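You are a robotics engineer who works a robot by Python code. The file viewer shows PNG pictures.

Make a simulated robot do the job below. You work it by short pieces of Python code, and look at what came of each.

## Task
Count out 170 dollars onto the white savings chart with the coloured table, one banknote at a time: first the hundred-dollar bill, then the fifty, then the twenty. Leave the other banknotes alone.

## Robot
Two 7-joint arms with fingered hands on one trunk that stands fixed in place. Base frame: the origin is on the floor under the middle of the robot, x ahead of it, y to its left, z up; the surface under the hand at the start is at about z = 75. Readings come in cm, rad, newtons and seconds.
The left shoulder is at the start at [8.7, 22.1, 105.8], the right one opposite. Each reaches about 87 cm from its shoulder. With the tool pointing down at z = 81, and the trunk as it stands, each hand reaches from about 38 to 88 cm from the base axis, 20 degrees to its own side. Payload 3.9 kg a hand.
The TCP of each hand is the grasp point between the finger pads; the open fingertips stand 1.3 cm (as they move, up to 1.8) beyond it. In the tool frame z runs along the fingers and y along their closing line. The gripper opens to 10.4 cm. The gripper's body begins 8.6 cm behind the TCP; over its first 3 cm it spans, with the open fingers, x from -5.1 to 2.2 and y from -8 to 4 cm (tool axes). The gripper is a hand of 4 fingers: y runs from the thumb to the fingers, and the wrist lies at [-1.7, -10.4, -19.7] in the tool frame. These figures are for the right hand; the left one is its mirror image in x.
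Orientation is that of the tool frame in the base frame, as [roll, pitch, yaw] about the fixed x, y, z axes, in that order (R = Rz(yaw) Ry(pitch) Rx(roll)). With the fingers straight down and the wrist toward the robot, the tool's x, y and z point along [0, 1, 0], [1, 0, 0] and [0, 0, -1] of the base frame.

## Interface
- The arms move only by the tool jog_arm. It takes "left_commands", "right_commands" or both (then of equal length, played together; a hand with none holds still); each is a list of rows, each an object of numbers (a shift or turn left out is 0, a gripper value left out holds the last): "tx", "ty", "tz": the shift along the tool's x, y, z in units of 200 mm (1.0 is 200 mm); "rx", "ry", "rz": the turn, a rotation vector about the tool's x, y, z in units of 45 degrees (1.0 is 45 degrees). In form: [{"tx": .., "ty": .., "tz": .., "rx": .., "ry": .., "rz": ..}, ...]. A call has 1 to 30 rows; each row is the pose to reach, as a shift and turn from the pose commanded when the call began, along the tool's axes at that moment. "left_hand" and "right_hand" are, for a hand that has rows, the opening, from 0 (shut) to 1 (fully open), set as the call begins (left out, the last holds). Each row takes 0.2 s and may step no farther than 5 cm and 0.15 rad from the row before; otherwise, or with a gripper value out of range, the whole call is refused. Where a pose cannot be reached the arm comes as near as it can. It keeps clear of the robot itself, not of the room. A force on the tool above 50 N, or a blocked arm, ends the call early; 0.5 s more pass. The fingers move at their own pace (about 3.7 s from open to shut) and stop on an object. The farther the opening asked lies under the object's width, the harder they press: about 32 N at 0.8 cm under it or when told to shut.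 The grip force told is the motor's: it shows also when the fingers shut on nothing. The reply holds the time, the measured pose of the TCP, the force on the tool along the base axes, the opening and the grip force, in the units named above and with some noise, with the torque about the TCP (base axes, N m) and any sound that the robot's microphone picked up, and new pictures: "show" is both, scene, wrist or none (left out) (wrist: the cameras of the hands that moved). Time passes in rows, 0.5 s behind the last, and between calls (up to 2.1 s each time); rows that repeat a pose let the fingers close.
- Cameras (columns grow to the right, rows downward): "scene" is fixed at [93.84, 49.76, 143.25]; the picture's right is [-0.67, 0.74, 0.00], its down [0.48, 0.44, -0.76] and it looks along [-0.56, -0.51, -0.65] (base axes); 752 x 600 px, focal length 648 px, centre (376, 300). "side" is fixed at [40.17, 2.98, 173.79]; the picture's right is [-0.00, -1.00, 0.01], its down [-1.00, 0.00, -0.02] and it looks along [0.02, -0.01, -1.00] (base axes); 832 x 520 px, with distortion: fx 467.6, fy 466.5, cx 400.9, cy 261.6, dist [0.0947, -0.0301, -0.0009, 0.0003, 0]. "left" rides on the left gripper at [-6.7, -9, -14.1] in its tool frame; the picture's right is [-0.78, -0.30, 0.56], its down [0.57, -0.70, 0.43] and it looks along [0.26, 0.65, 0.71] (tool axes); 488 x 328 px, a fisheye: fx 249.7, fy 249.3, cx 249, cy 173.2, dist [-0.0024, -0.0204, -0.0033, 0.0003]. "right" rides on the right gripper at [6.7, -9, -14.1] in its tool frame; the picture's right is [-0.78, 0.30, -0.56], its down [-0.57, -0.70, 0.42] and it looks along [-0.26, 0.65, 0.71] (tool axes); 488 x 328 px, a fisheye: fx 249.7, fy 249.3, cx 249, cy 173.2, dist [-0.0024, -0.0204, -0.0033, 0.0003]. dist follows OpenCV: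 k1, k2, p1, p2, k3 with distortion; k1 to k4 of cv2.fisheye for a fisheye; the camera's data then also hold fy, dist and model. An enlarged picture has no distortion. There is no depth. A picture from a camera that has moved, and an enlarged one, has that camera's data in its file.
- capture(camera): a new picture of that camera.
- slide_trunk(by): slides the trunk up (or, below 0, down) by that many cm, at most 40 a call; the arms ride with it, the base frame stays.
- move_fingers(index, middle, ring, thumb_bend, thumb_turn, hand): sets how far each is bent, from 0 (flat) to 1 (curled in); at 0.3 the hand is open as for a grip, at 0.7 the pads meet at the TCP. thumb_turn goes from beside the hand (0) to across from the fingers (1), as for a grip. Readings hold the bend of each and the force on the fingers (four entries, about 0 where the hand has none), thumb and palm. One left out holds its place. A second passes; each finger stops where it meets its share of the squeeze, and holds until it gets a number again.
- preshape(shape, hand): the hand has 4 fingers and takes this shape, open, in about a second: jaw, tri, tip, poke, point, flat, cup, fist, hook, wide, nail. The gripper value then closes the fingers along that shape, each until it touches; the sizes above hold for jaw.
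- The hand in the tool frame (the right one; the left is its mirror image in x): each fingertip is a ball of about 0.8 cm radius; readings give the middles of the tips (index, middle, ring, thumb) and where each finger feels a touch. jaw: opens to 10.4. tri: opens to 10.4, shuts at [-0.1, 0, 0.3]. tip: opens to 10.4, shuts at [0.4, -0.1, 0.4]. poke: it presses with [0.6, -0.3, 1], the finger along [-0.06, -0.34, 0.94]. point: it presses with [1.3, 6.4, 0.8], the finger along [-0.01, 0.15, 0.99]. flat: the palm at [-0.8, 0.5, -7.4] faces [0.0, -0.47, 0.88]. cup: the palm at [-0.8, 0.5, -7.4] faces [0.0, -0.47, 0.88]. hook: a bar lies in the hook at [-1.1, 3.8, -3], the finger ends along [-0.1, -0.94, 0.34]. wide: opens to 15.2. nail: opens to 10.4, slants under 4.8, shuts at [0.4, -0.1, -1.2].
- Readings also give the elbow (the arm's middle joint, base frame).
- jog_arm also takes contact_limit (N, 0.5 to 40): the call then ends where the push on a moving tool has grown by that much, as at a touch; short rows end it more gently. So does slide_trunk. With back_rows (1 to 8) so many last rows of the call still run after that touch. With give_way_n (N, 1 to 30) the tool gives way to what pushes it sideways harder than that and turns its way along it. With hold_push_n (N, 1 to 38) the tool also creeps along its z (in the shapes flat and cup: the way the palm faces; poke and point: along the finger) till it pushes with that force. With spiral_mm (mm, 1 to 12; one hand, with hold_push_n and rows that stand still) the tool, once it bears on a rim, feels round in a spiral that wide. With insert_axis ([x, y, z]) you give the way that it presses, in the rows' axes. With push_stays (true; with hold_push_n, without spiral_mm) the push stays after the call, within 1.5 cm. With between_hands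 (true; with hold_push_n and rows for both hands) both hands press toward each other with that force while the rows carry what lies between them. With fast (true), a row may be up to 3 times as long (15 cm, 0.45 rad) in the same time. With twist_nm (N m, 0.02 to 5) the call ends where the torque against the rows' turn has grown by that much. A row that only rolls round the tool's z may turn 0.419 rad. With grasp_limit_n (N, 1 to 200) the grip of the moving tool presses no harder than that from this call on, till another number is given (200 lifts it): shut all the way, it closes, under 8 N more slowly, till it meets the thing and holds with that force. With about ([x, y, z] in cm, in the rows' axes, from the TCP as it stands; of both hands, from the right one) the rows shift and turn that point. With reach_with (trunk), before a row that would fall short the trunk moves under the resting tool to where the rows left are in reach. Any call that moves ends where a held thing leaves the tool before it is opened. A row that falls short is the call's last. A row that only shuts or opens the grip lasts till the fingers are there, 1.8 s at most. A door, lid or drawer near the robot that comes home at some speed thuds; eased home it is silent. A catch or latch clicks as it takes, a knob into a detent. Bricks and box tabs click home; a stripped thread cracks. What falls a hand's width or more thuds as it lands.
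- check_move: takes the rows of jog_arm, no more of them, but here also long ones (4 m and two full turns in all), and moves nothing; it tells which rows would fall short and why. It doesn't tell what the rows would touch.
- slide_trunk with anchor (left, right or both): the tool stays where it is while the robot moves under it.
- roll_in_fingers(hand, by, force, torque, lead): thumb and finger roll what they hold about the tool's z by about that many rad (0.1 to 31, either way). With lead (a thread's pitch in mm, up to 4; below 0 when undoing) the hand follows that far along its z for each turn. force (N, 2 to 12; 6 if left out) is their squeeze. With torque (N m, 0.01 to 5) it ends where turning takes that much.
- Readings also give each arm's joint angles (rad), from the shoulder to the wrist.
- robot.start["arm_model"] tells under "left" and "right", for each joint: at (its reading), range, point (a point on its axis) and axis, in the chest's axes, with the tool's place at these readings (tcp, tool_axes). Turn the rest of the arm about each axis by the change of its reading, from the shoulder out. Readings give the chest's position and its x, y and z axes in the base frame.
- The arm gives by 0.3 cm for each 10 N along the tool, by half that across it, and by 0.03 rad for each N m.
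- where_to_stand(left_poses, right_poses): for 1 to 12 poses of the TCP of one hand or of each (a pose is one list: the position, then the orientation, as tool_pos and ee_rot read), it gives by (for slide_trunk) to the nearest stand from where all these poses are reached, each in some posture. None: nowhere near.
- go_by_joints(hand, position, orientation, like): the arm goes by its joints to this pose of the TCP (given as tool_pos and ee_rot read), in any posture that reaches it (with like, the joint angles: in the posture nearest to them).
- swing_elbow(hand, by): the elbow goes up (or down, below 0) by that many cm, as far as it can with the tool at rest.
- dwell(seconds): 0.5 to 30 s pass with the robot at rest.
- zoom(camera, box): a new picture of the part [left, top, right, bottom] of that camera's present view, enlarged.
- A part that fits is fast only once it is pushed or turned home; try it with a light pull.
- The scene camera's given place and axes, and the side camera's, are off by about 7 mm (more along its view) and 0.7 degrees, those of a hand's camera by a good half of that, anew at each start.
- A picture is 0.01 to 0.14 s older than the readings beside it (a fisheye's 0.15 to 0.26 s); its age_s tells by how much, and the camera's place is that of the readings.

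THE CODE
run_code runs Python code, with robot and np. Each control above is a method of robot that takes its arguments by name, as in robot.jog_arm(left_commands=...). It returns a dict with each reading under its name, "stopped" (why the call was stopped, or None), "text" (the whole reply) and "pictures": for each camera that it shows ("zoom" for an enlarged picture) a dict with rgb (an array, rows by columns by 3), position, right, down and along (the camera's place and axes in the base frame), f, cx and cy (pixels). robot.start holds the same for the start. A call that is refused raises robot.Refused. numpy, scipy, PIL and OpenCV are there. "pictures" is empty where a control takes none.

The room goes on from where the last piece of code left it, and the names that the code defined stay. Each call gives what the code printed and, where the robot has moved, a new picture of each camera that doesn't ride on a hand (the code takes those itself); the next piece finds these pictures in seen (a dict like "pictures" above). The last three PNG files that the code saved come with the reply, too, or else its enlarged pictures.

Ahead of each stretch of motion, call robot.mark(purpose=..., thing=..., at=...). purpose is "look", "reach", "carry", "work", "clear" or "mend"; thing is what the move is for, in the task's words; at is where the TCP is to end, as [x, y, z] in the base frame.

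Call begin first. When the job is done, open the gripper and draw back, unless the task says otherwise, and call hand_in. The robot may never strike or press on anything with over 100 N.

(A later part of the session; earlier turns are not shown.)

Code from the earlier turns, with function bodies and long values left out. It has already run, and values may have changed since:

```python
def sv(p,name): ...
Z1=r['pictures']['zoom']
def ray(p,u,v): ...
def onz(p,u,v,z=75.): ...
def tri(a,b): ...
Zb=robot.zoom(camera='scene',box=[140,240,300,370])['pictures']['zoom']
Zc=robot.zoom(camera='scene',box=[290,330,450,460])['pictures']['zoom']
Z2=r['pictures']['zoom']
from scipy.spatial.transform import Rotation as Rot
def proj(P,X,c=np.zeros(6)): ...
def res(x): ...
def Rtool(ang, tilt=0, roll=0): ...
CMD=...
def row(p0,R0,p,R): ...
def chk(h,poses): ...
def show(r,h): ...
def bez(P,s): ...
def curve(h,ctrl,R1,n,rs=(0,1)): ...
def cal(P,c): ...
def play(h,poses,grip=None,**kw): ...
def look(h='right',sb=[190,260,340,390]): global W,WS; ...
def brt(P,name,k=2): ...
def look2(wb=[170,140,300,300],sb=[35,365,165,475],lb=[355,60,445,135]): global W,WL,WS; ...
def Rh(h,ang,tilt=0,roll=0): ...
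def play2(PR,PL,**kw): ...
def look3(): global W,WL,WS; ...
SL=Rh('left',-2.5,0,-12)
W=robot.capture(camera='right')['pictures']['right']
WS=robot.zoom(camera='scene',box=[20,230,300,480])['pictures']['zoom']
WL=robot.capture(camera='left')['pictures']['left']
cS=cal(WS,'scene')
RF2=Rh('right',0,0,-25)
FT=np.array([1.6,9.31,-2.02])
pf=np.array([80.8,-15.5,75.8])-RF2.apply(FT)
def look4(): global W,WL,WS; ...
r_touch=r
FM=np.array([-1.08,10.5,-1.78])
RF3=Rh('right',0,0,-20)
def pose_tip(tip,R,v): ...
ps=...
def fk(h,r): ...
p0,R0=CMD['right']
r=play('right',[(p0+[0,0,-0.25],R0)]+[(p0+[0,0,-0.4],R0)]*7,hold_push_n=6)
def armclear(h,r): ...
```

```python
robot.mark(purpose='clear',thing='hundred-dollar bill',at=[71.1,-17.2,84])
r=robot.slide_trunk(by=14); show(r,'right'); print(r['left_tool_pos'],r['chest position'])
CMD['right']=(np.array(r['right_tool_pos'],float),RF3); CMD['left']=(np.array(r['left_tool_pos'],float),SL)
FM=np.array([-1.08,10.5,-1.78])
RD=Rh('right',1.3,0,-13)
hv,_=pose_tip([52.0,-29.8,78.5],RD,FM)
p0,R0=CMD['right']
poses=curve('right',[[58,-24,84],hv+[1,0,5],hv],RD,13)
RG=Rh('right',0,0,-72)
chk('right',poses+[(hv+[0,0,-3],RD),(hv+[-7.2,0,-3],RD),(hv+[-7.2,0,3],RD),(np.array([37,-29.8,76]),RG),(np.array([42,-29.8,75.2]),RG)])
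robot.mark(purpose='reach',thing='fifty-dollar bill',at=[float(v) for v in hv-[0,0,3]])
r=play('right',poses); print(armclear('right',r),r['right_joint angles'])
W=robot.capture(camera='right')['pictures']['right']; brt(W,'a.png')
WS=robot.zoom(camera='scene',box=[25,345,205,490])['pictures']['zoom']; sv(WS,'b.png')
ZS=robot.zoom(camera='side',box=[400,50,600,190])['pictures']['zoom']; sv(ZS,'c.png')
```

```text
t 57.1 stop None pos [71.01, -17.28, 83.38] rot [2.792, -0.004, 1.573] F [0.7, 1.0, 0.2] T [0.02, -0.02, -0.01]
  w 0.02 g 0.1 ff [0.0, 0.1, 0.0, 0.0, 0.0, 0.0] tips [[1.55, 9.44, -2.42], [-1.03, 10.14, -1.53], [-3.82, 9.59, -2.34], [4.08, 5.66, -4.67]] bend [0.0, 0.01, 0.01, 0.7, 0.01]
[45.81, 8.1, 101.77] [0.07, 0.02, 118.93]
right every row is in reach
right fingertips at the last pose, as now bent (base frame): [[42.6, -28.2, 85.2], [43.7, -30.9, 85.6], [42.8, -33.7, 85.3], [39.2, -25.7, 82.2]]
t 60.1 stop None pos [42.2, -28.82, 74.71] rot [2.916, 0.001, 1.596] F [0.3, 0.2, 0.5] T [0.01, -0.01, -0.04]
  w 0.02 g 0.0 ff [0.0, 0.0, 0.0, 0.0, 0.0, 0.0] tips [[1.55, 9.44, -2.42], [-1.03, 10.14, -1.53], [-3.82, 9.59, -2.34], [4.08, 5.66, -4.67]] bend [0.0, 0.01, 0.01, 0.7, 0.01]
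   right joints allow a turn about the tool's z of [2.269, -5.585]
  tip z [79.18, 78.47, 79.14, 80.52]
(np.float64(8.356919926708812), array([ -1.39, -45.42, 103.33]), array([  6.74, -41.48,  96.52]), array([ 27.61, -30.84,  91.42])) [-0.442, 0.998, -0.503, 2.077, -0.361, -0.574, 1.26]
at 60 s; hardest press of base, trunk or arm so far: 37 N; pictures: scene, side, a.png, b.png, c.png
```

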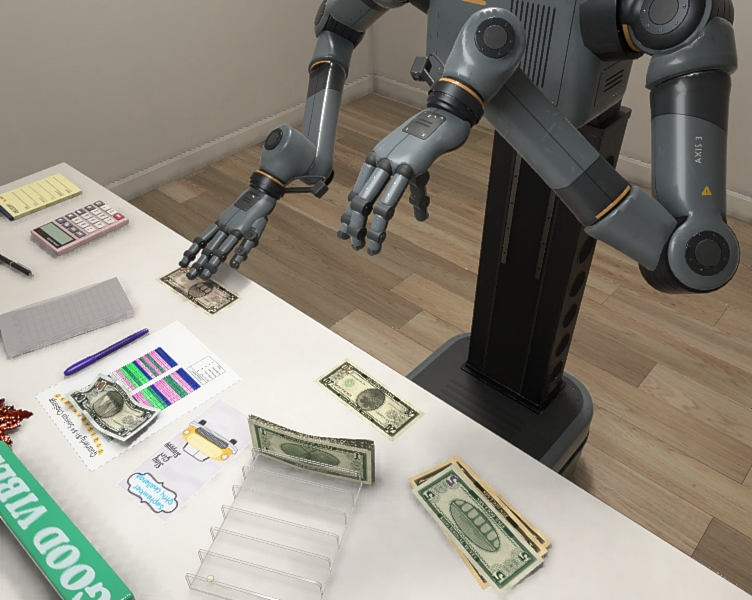

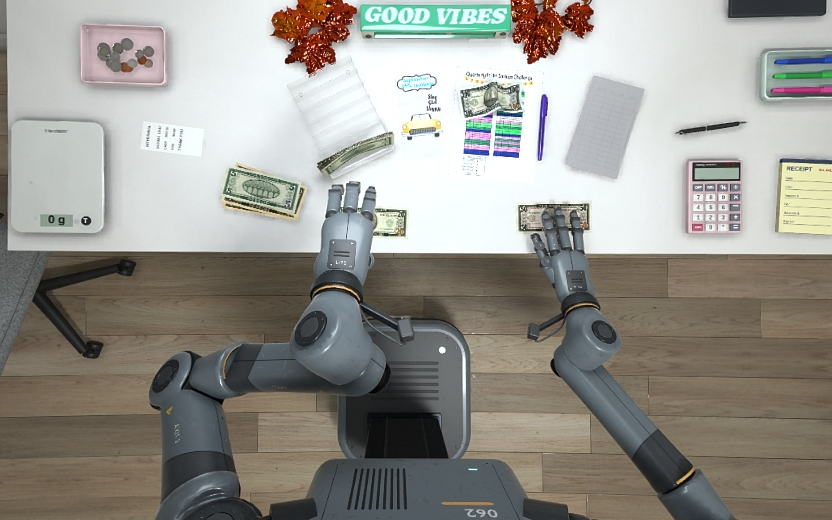

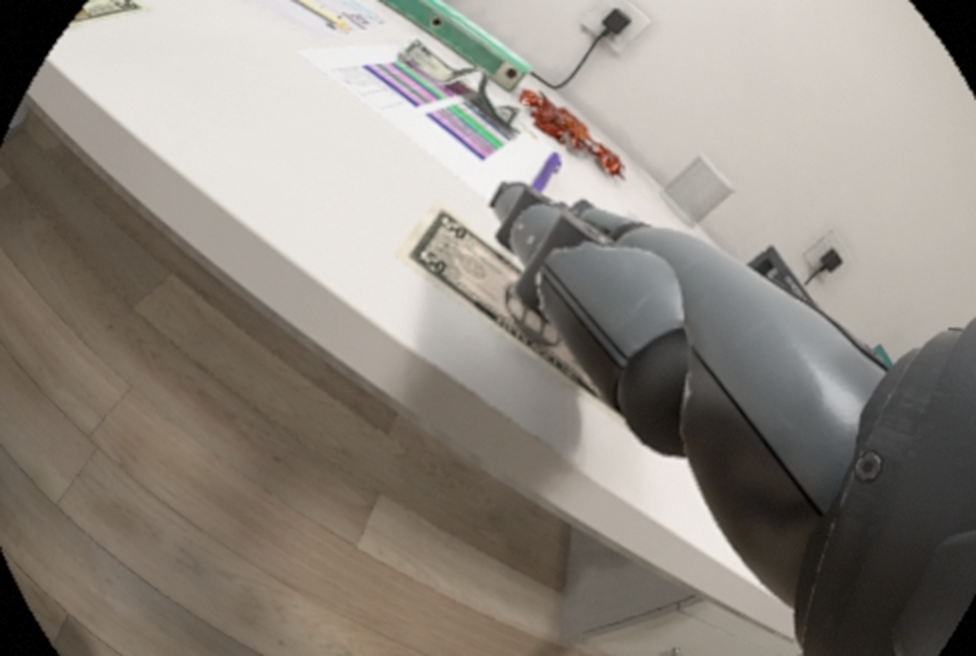

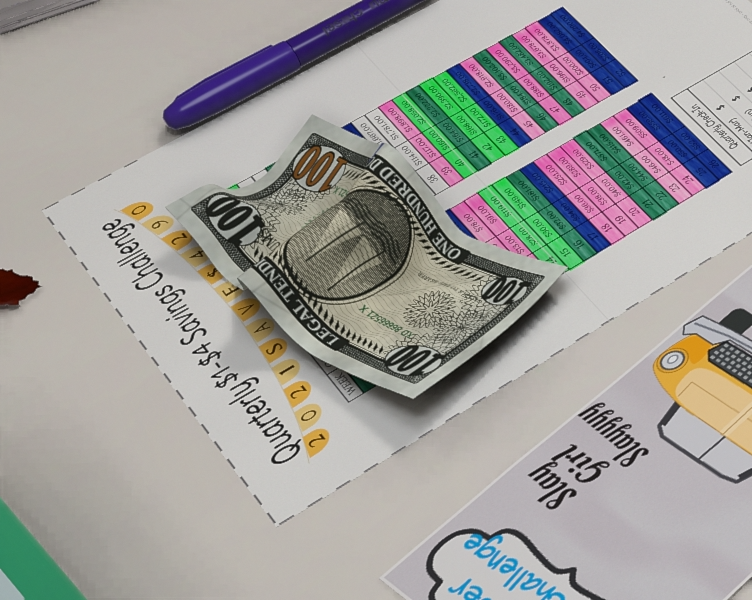

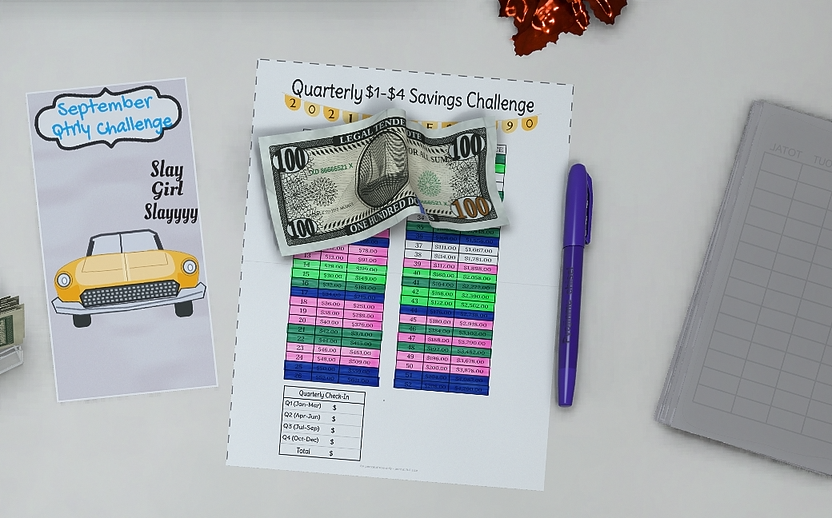

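```python
cD=cal(ZS,'side'); cW=cal(W,'right'); cS=cal(WS,'scene')
C4=[onz(cD,*q,75.0)[:2] for q in [(258,59),(575,85),(544,491),(226,466)]]; print('chart',C4,np.mean(C4,0))
print('100',[tri(ray(cD,*a),ray(cS,*b)) for a,b in [((259,137),(413,398)),((281,255),(569,267)),((509,225),(311,115)),((497,118),(167,207))]])
print('pen',onz(cD,577,164,75.6),onz(cD,564,405,75.6),'was',onz(cal(Z2,'side'),613,157,75.6),onz(cal(Z2,'side'),636,398,75.6))
print('edge wrist',[onz(cW,u/2,v/2,74.97)[:2] for u,v in [(47,58),(200,207),(415,353),(700,545),(790,608)]])
E=robot.zoom(camera='right',box=[140,80,340,280])['pictures']['zoom']; brt(E,'a.png')
ZE=robot.zoom(camera='side',box=[490,180,630,268])['pictures']['zoom']; sv(ZE,'b.png')
print('edge side',[onz(cal(Z1,'side'),*q,75.0)[:2] for q in [(100,357),(400,358),(700,359)]])
print('edge scene',[onz(cal(Zc,'scene'),*q,75.2)[:2] for q in [(195,3),(750,352)]],[onz(cal(Zb,'scene'),*q,75.2)[:2] for q in [(230,2),(668,278)]])
```

```text
chart [array([82.32, -9.54]), array([ 81.06, -27.34]), array([ 58.23, -25.66]), array([59.47, -7.87])] [ 70.27 -17.6 ]
100 [(array([77.27, -9.39, 76.64]), np.float64(0.06022937486673288)), (array([ 70.89, -10.68,  76.24]), np.float64(0.08664278917639497)), (array([ 72.82, -23.4 ,  76.06]), np.float64(0.0952411510605537)), (array([ 78.46, -22.5 ,  76.7 ]), np.float64(0.027435071638992087))]
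pen [ 76.39 -27.28  75.6 ] [ 62.92 -26.58  75.6 ] was [ 76.76 -25.16  75.6 ] [ 63.33 -26.47  75.6 ]
edge wrist [array([43.27, -2.17]), array([ 42.52, -15.49]), array([ 43.28, -24.87]), array([ 43.62, -41.72]), array([ 43.24, -52.96])]
edge side [array([43.52,  9.68]), array([ 43.6 , -11.15]), array([ 43.68, -32.09])]
edge scene [array([43.74, -5.54]), array([43.64, 17.76])] [array([ 43.77, -42.99]), array([ 43.7 , -16.68])]
at 60 s; hardest press of base, trunk or arm so far: 37 N; pictures: a.png, b.png
```

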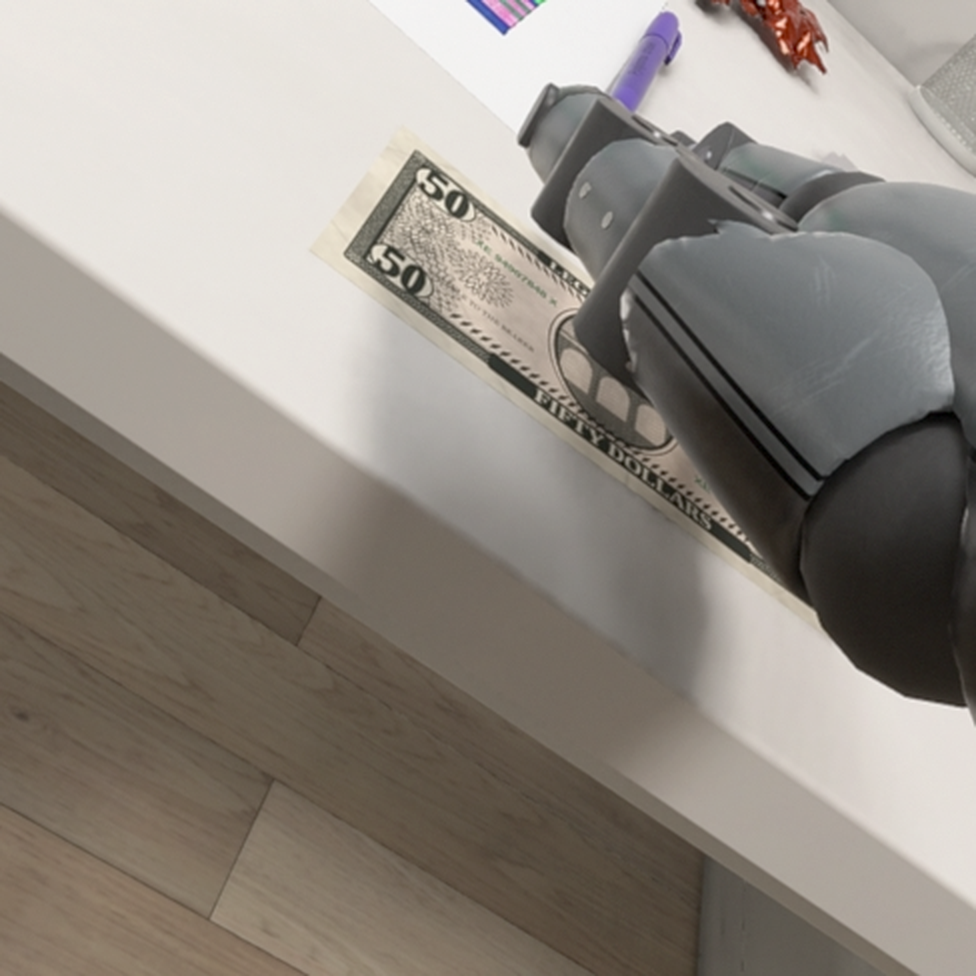

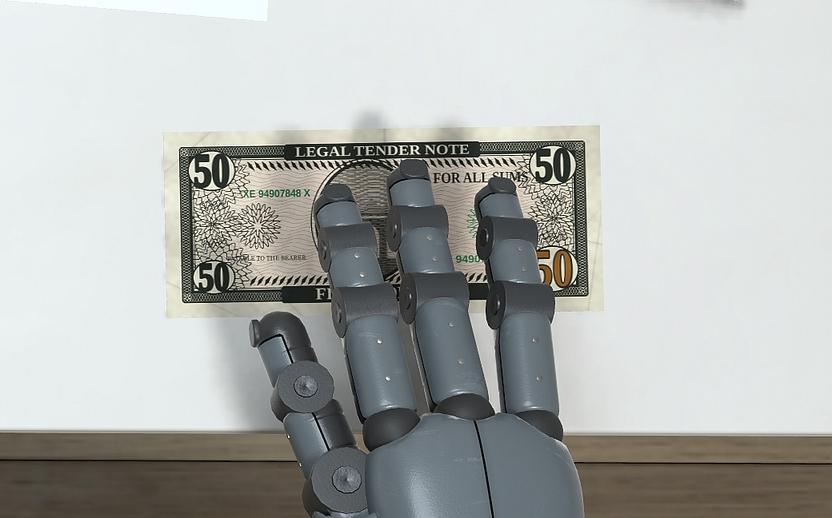

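```python
cE=cal(E,'right')
for z in (74.9,75.1): print('edge',[onz(cE,u/2,v/2,z)[:2] for u,v in [(2,212),(340,454),(720,729),(970,908)]],'note',[onz(cE,u/2,v/2,z)[:2] for u,v in [(308,249),(403,122),(820,628)]])
FM=np.array([-1.03,10.14,-1.53])
pd,_=pose_tip([52.3,-29.8,75.75],RD,FM)
r=play('right',curve('right',[pd],RD,4))
r=play('right',[(pd+[0,0,-0.25],RD)]*4,hold_push_n=5)
E=robot.zoom(camera='right',box=[140,80,340,280])['pictures']['zoom']; brt(E,'a.png')
ZE=robot.zoom(camera='side',box=[490,190,630,278])['pictures']['zoom']; sv(ZE,'b.png')
```

```text
edge [array([ 43.29, -18.33]), array([ 43.3 , -24.53]), array([ 43.25, -33.16]), array([ 43.26, -40.09])] note [array([ 47.57, -22.08]), array([ 54.54, -21.92]), array([ 48.07, -36.02])]
edge [array([ 43.06, -18.4 ]), array([ 43.07, -24.5 ]), array([ 43.02, -32.97]), array([ 43.03, -39.79])] note [array([ 47.27, -22.09]), array([ 54.12, -21.93]), array([ 47.76, -35.79])]
t 61.4 stop None pos [42.54, -28.93, 72.32] rot [2.916, 0.001, 1.596] F [0.5, -0.9, 0.4] T [0.04, 0.03, -0.01]
  w 0.02 g 0.0 ff [0.1, 0.1, 0.0, 0.1, 0.0, 0.0] tips [[1.55, 9.44, -2.42], [-1.03, 10.14, -1.53], [-3.82, 9.59, -2.34], [4.08, 5.66, -4.67]] bend [0.0, 0.01, 0.01, 0.7, 0.01]
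   right joints allow a turn about the tool's z of [2.269, -5.585]
  tip z [76.79, 76.08, 76.75, 78.13]
t 62.7 stop None pos [42.59, -28.95, 71.44] rot [2.915, 0.001, 1.596] F [0.8, -0.1, -0.3] T [-0.04, 0.02, 0.01]
  w 0.02 g 0.0 ff [0.0, 0.0, 0.0, 0.0, 0.1, 0.0] tips [[1.55, 9.44, -2.42], [-1.14, 10.67, -2.41], [-3.82, 9.59, -2.34], [4.08, 5.66, -4.67]] bend [0.0, 0.0, 0.01, 0.7, 0.01]
   right_mean force [0.07, -0.11, 0.92]
   right joints allow a turn about the tool's z of [2.094, -5.585]
  tip z [75.92, 76.19, 75.88, 77.26]
at 63 s; hardest press of base, trunk or arm so far: 37 N; pictures: scene, side, a.png, b.png
```

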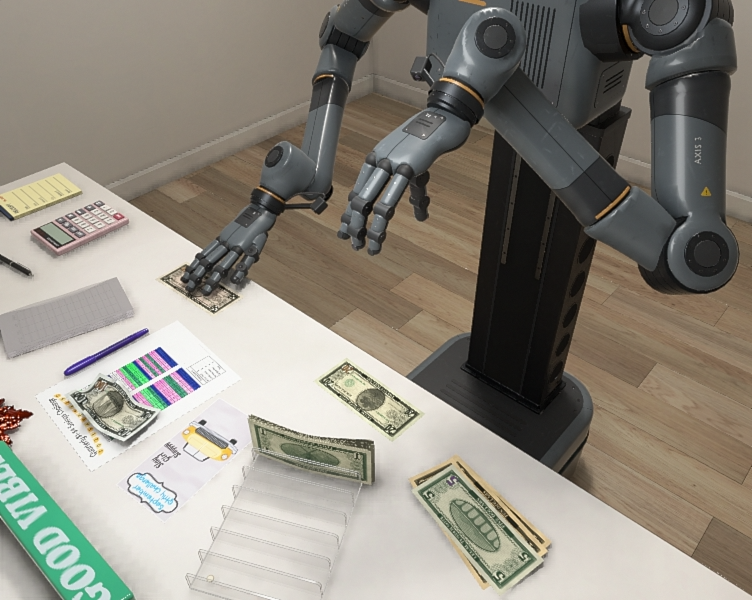

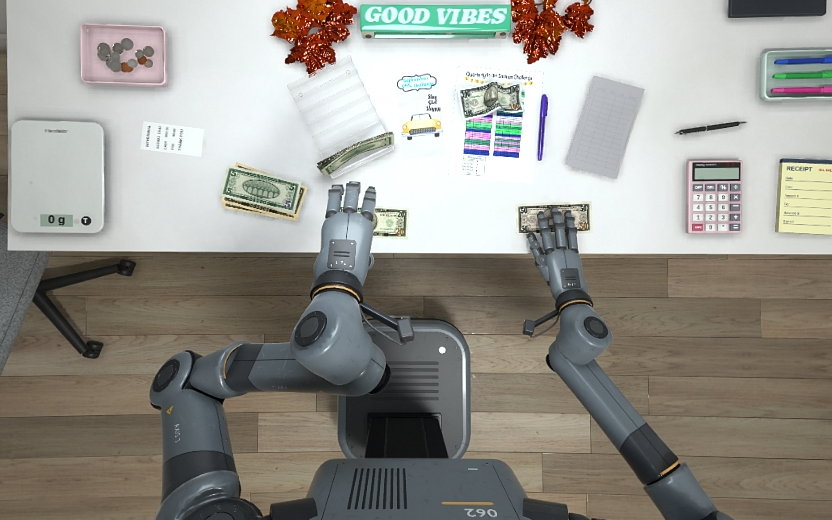

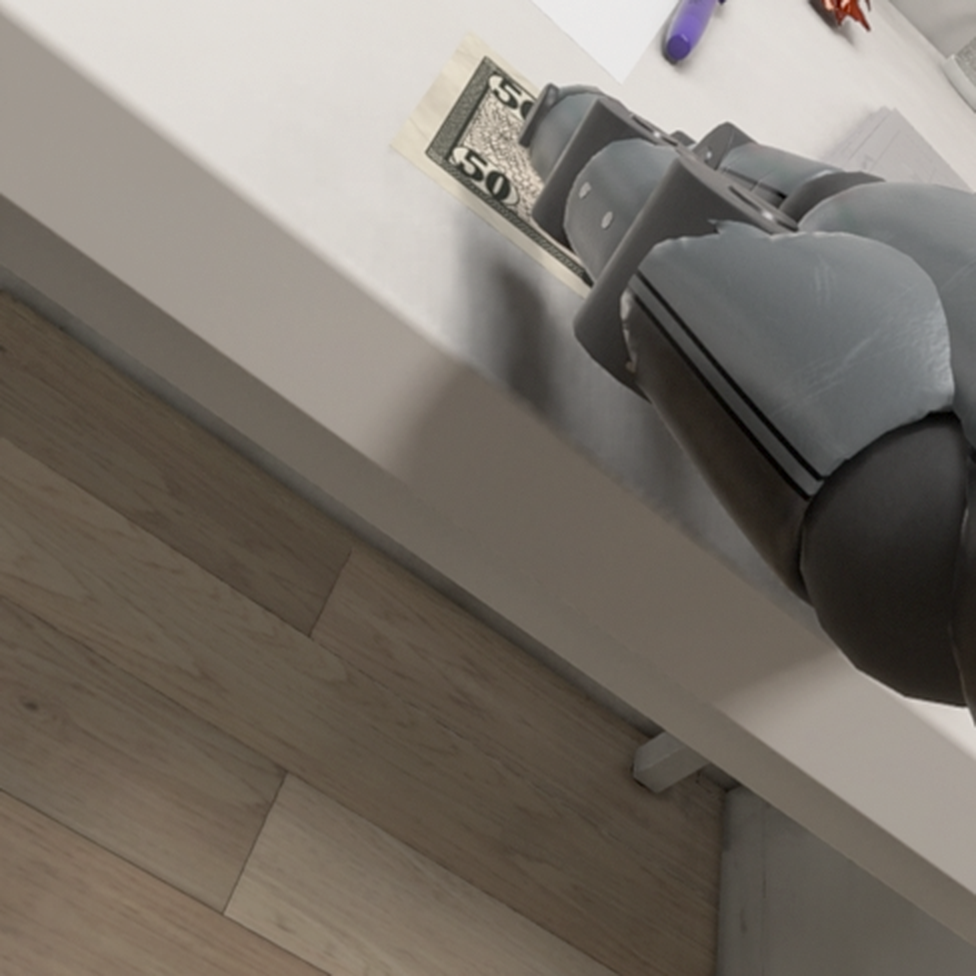

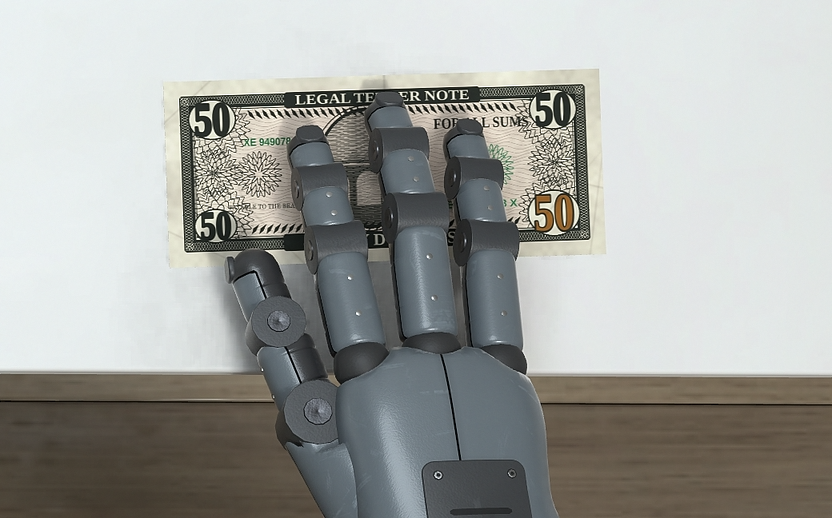

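```python
p0,R0=CMD['right']
MID=np.array([-1.13,9.5,-2.38]); t0=p0+R0.apply(MID); print(t0)
ps=[pose_tip(t0+[0,0,-0.2],RD,MID)]*3
for s in (0.05,0.15,0.29,0.44,0.59,0.73,0.86,0.95,1.0):
    ps.append(pose_tip(t0+[-6.45*s,0,-0.2],Rh('right',1.3-2.3*s,0,-13),MID))
robot.mark(purpose='work',thing='fifty-dollar bill',at=[float(v) for v in ps[-1][0]])
r=play('right',ps,hold_push_n=3)
def lookE(h='right',b=[490,200,630,288],sb=[170,235,290,335]):
    global E,ZE,WS
    E=robot.zoom(camera=h,box=[140,80,340,280] if h=='right' else [158,80,358,280])['pictures']['zoom']; brt(E,'a.png')
    ZE=robot.zoom(camera='side',box=b)['pictures']['zoom']; sv(ZE,'b.png')
    WS=robot.zoom(camera='scene',box=sb)['pictures']['zoom']; sv(WS,'c.png')
lookE()
```

```text
[ 51.49 -29.92  75.91]
t 65.6 stop None pos [36.31, -28.54, 71.74] rot [2.913, -0.002, 1.55] F [-0.5, 0.1, 0.5] T [-0.01, -0.09, -0.03]
  w 0.02 g 0.1 ff [0.0, 0.1, 0.1, 0.0, 0.1, 0.0] tips [[1.55, 9.44, -2.42], [-1.1, 10.32, -1.78], [-3.88, 9.68, -2.48], [4.08, 5.66, -4.67]] bend [0.0, 0.01, 0.0, 0.7, 0.01]
   right joints allow a turn about the tool's z of [1.571, -5.585]
  tip z [76.24, 75.81, 76.34, 77.58]
at 66 s; hardest press of base, trunk or arm so far: 37 N; pictures: scene, side, a.png, b.png, c.png
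```

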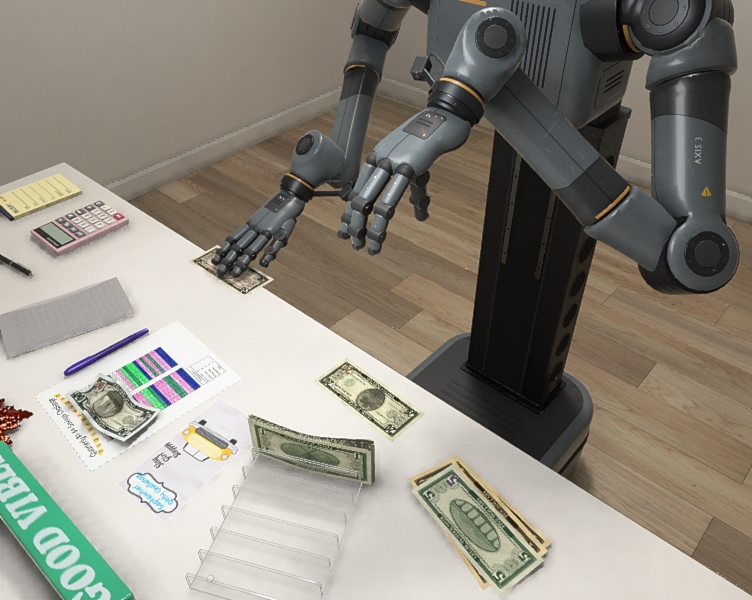

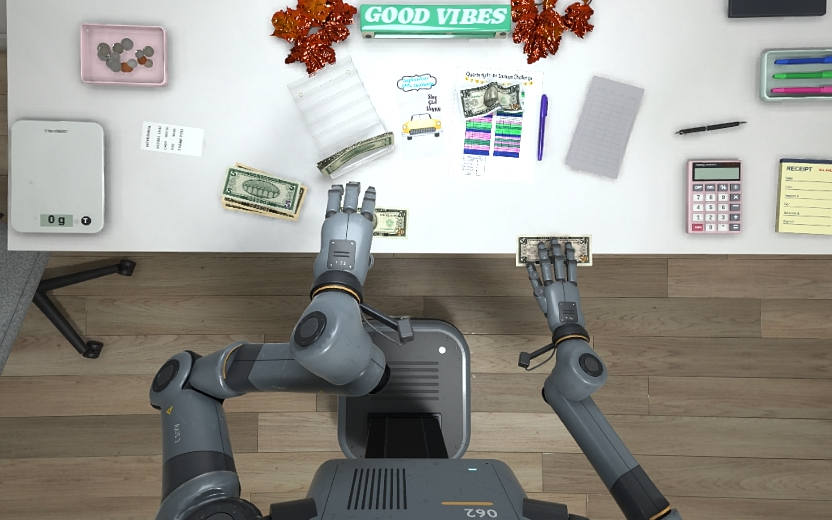

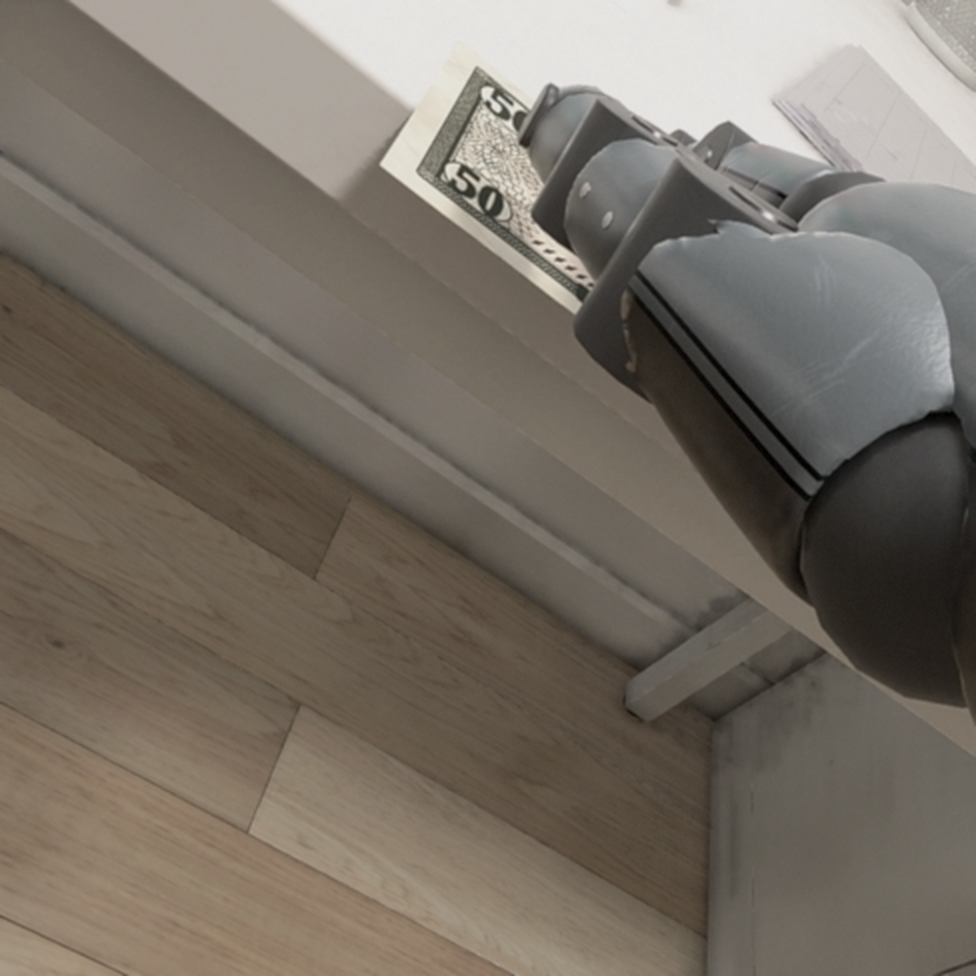

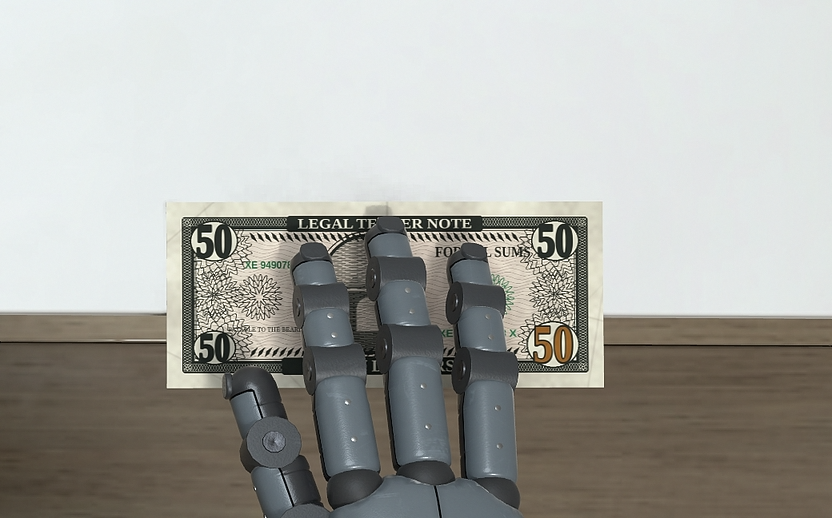

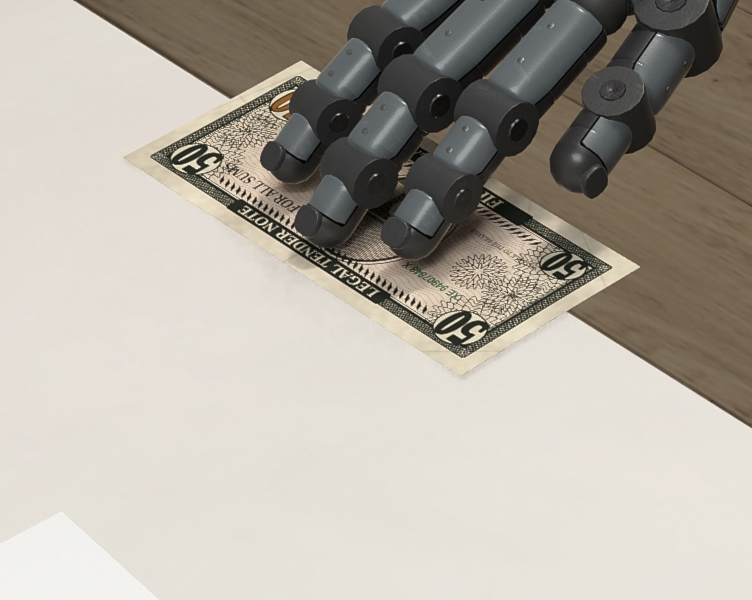

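```python
cZ=cal(ZE,'side'); print([onz(cZ,*q,75.2)[:2] for q in [(166,202),(603,201),(604,387),(167,388),(167,315),(604,317)]])
cE=cal(E,'right'); print([onz(cE,u/2,v/2,75.0)[:2] for u,v in [(379,165),(413,112),(461,41)]])
p0,R0=CMD['right']
RG=Rh('right',0,0,-65)
pg=np.array([37.8,-30.2,76.0])
robot.mark(purpose='reach',thing='fifty-dollar bill',at=[42.1,-30.2,75.6])
r=play('right',curve('right',[p0+[0,0,3],pg],RG,10,rs=(0.05,1)))
r=robot.preshape(shape='tip',hand='right'); show(r,'right')
lookE()
```

```text
[array([ 47.56, -22.01]), array([ 47.72, -37.58]), array([ 41.11, -37.62]), array([ 40.97, -22.07]), array([ 43.56, -22.06]), array([ 43.6 , -37.62])]
[array([ 40.56, -22.09]), array([ 43.  , -22.07]), array([ 47.35, -22.07])]
t 69.0 stop None pos [37.74, -30.04, 75.99] rot [2.005, -0.005, 1.569] F [-0.8, -0.6, -0.5] T [-0.01, 0.0, 0.0]
  w 0.02 g 0.1 ff [0.0, 0.0, 0.0, 0.0, 0.0, 0.1] tips [[1.55, 9.44, -2.42], [-1.09, 10.62, -1.9], [-3.88, 9.68, -2.48], [4.08, 5.66, -4.67]] bend [0.0, 0.0, 0.0, 0.7, 0.01]
   right joints allow a turn about the tool's z of [0.698, -2.443]
  tip z [85.58, 86.42, 85.8, 83.11]
t 69.9 stop None pos [37.73, -30.06, 75.96] rot [2.009, -0.005, 1.57] F [-0.8, -0.2, -0.9] T [0.0, 0.01, 0.0]
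  w 9.23 g 0.0 ff [0.1, 0.1, 0.0, 0.0, 0.1, 0.1] tips [[1.24, 5.87, 0.3], [-1.11, -0.24, -4.36], [-2.97, -0.74, -5.09], [1.1, -5.18, 0.4]] bend [0.32, 0.92, 0.93, 0.35, 0.91]
at 70 s; hardest press of base, trunk or arm so far: 37 N; pictures: scene, side, a.png, b.png, c.png
```

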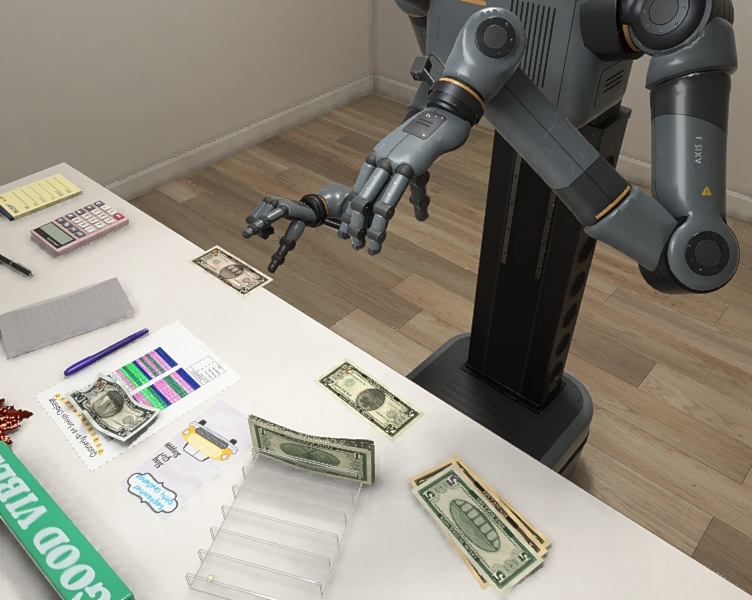

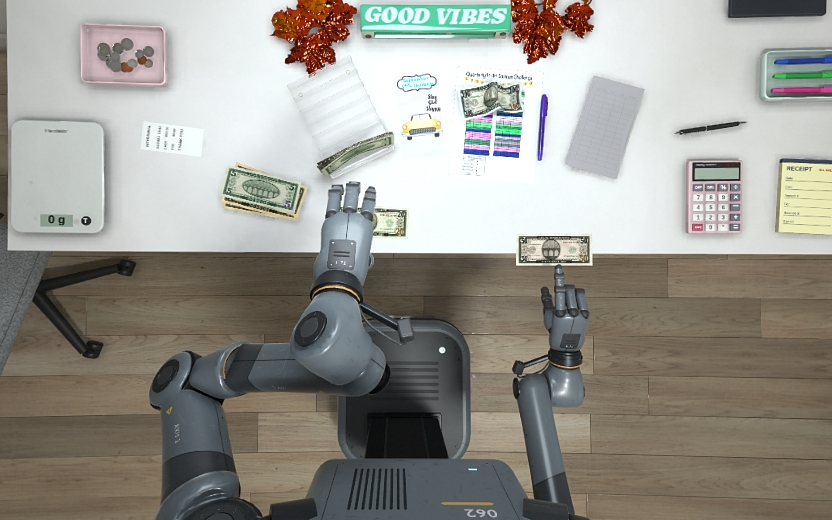

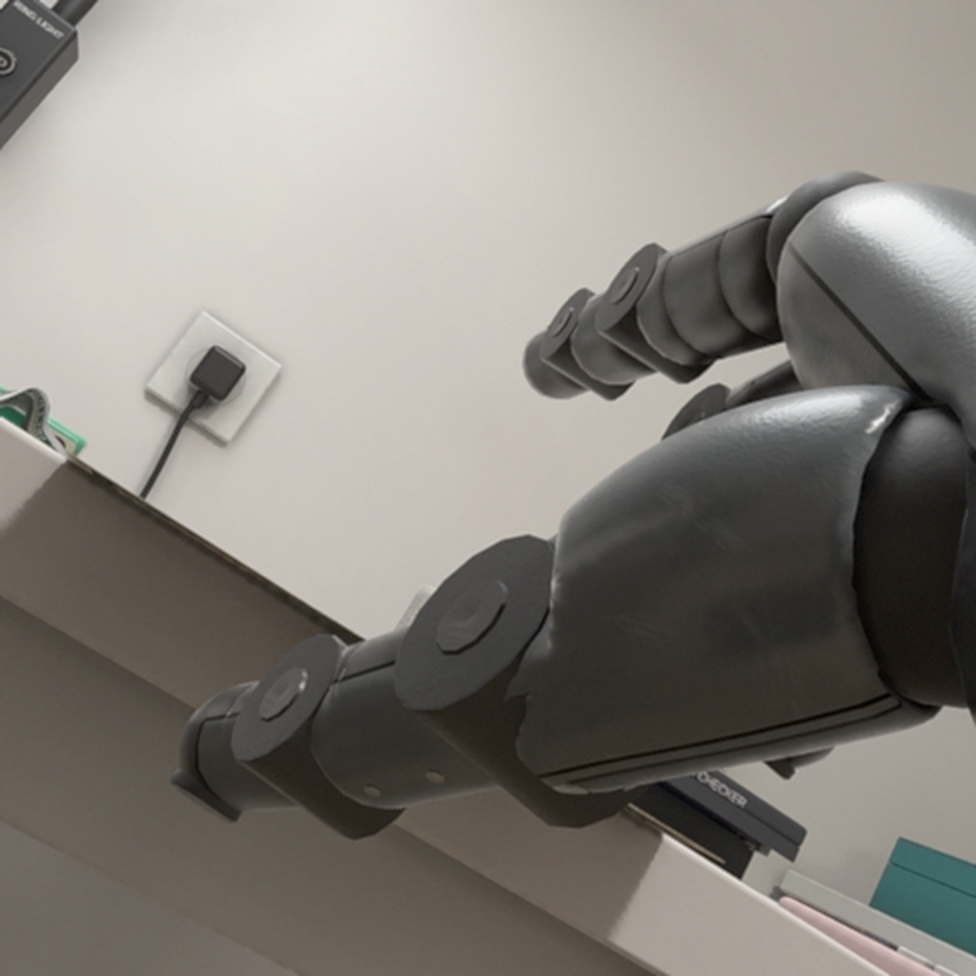

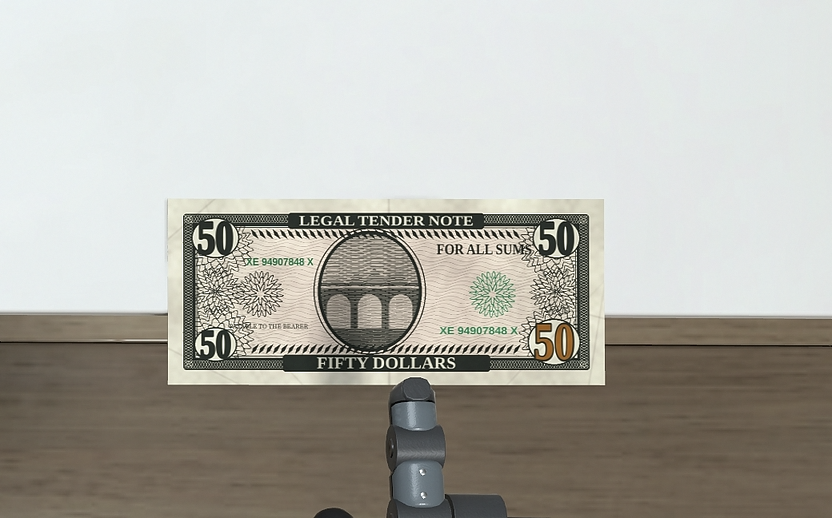

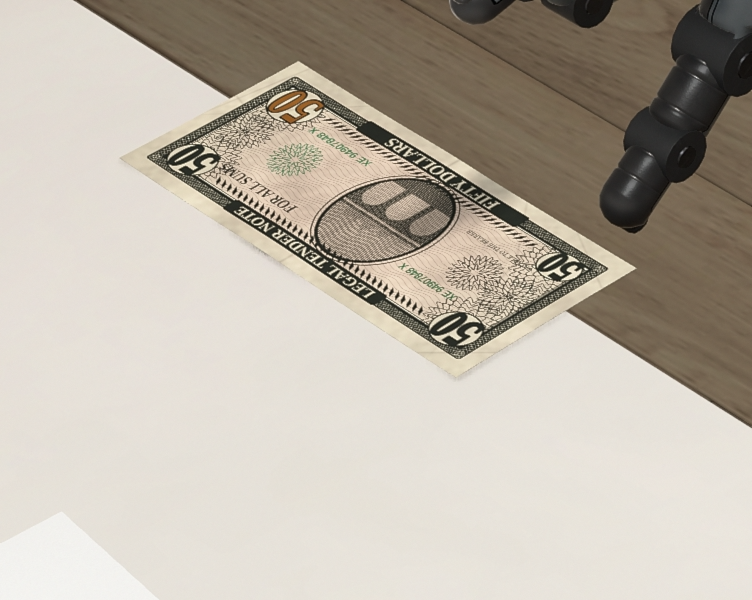

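```python
cZ=cal(ZE,'side'); R=Rot.from_euler('xyz',r['right_ee_rot']); ti=R.apply(r['right_fingertips'][0])+r['right_tool_pos']
print(ti,onz(cZ,413,403,ti[2]),'near edge',onz(cZ,386,385,75.0),'table',onz(cZ,386,316,75.0))
pg=np.array([41.95,-30.25,75.55])
r=play('right',curve('right',[pg],RG,11),grip=0.24,grasp_limit_n=4)
R=Rot.from_euler('xyz',r['right_ee_rot']); print([R.apply(t)+r['right_tool_pos'] for t in r['right_fingertips']])
lookE()
```

```text
[ 40.49 -28.85  81.15] [ 40.48 -28.75  81.15] near edge [ 41.13 -29.92  75.  ] table [ 43.58 -29.92  75.  ]
t 72.6 stop None pos [41.86, -30.23, 75.39] rot [2.007, -0.005, 1.57] F [0.3, -0.3, -0.4] T [0.01, -0.01, 0.0]
  w 2.72 g 0.1 ff [0.1, 0.0, 0.1, 0.0, 0.0, 0.0] tips [[0.95, 1.91, 0.36], [-1.06, -0.28, -4.57], [-2.99, -0.63, -5.42], [-0.04, -2.13, 0.31]] bend [0.61, 0.93, 0.95, 0.6, 1.0]
   right joints allow a turn about the tool's z of [0.524, -2.443]
  tip z [76.97, 77.06, 77.09, 73.33]
[array([ 42.99, -29.29,  76.97]), array([ 37.6 , -31.29,  77.06]), array([ 36.68, -33.22,  77.09]), array([ 41.24, -30.26,  73.33])]
at 73 s; hardest press of base, trunk or arm so far: 37 N; pictures: scene, side, a.png, b.png, c.png
```

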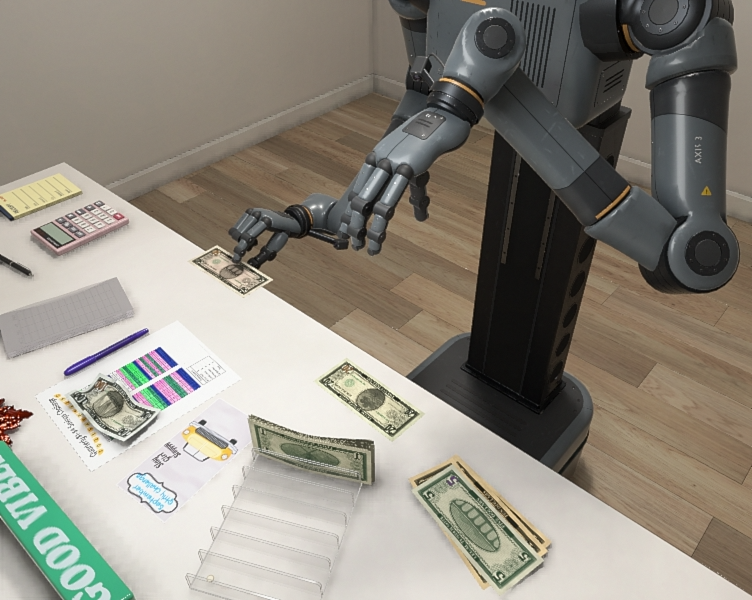

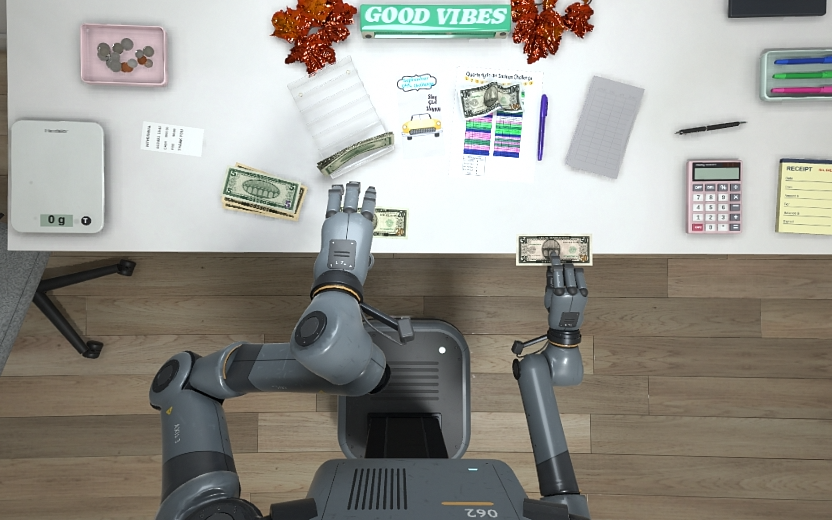

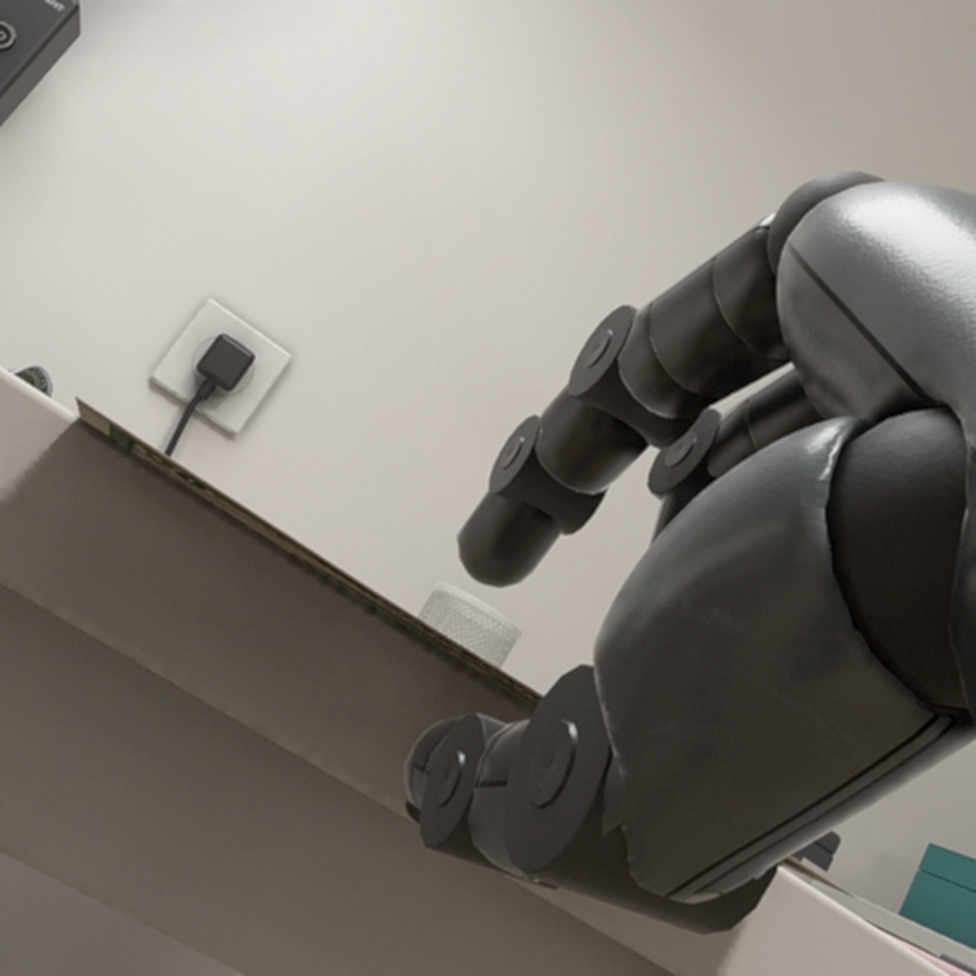

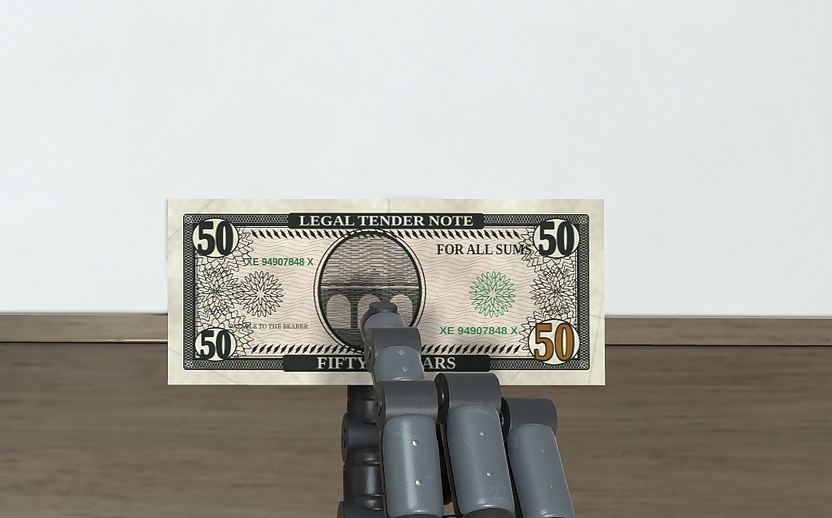

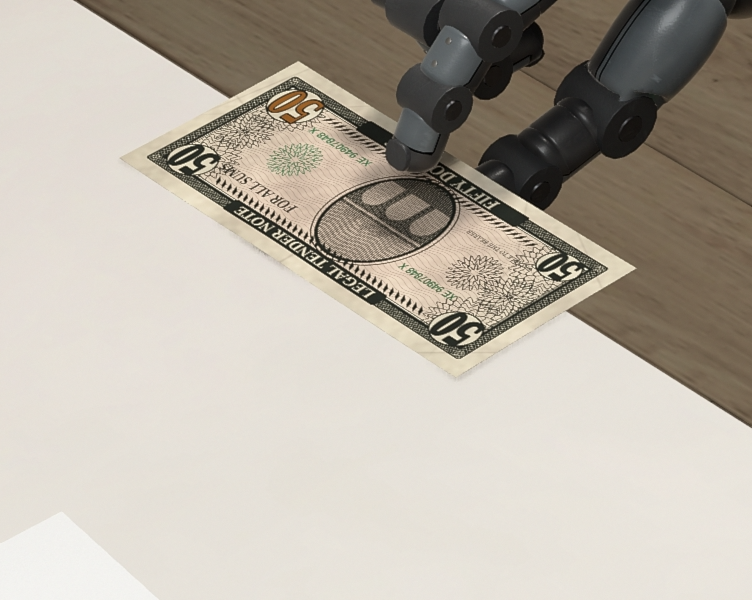

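```python
RG2=RG*Rot.from_rotvec([0,0,np.radians(22)])
pg2=np.array([42.35,-30.3,75.6])
r=play('right',curve('right',[pg2],RG2,4)+[(pg2,RG2)]*5,grip=0,grasp_limit_n=4)
R=Rot.from_euler('xyz',r['right_ee_rot']); print([R.apply(t)+r['right_tool_pos'] for t in r['right_fingertips']])
lookE()
```

```text
t 74.9 stop None pos [42.35, -30.21, 75.47] rot [2.038, -0.345, 1.399] F [0.3, 0.2, 0.4] T [-0.01, 0.0, -0.02]
  w 0.0 g 4.0 ff [0.0, 0.0, 0.0, 0.0, 0.1, 0.1] tips [[0.65, 0.57, 0.5], [-1.1, -0.24, -4.78], [-3.03, -0.7, -5.59], [-0.03, -0.54, 0.4]] bend [0.69, 0.94, 0.96, 0.7, 1.0]
   right_mean force [-0.18, -0.2, 0.04]
   right joints allow a turn about the tool's z of [0.349, -2.793]
  tip z [75.96, 76.92, 76.23, 74.84]
[array([ 43.13, -29.82,  75.96]), array([ 37.75, -31.13,  76.92]), array([ 36.53, -32.74,  76.23]), array([ 42.5 , -30.04,  74.84])]
at 75 s; hardest press of base, trunk or arm so far: 37 N; pictures: scene, side, a.png, b.png, c.png
```

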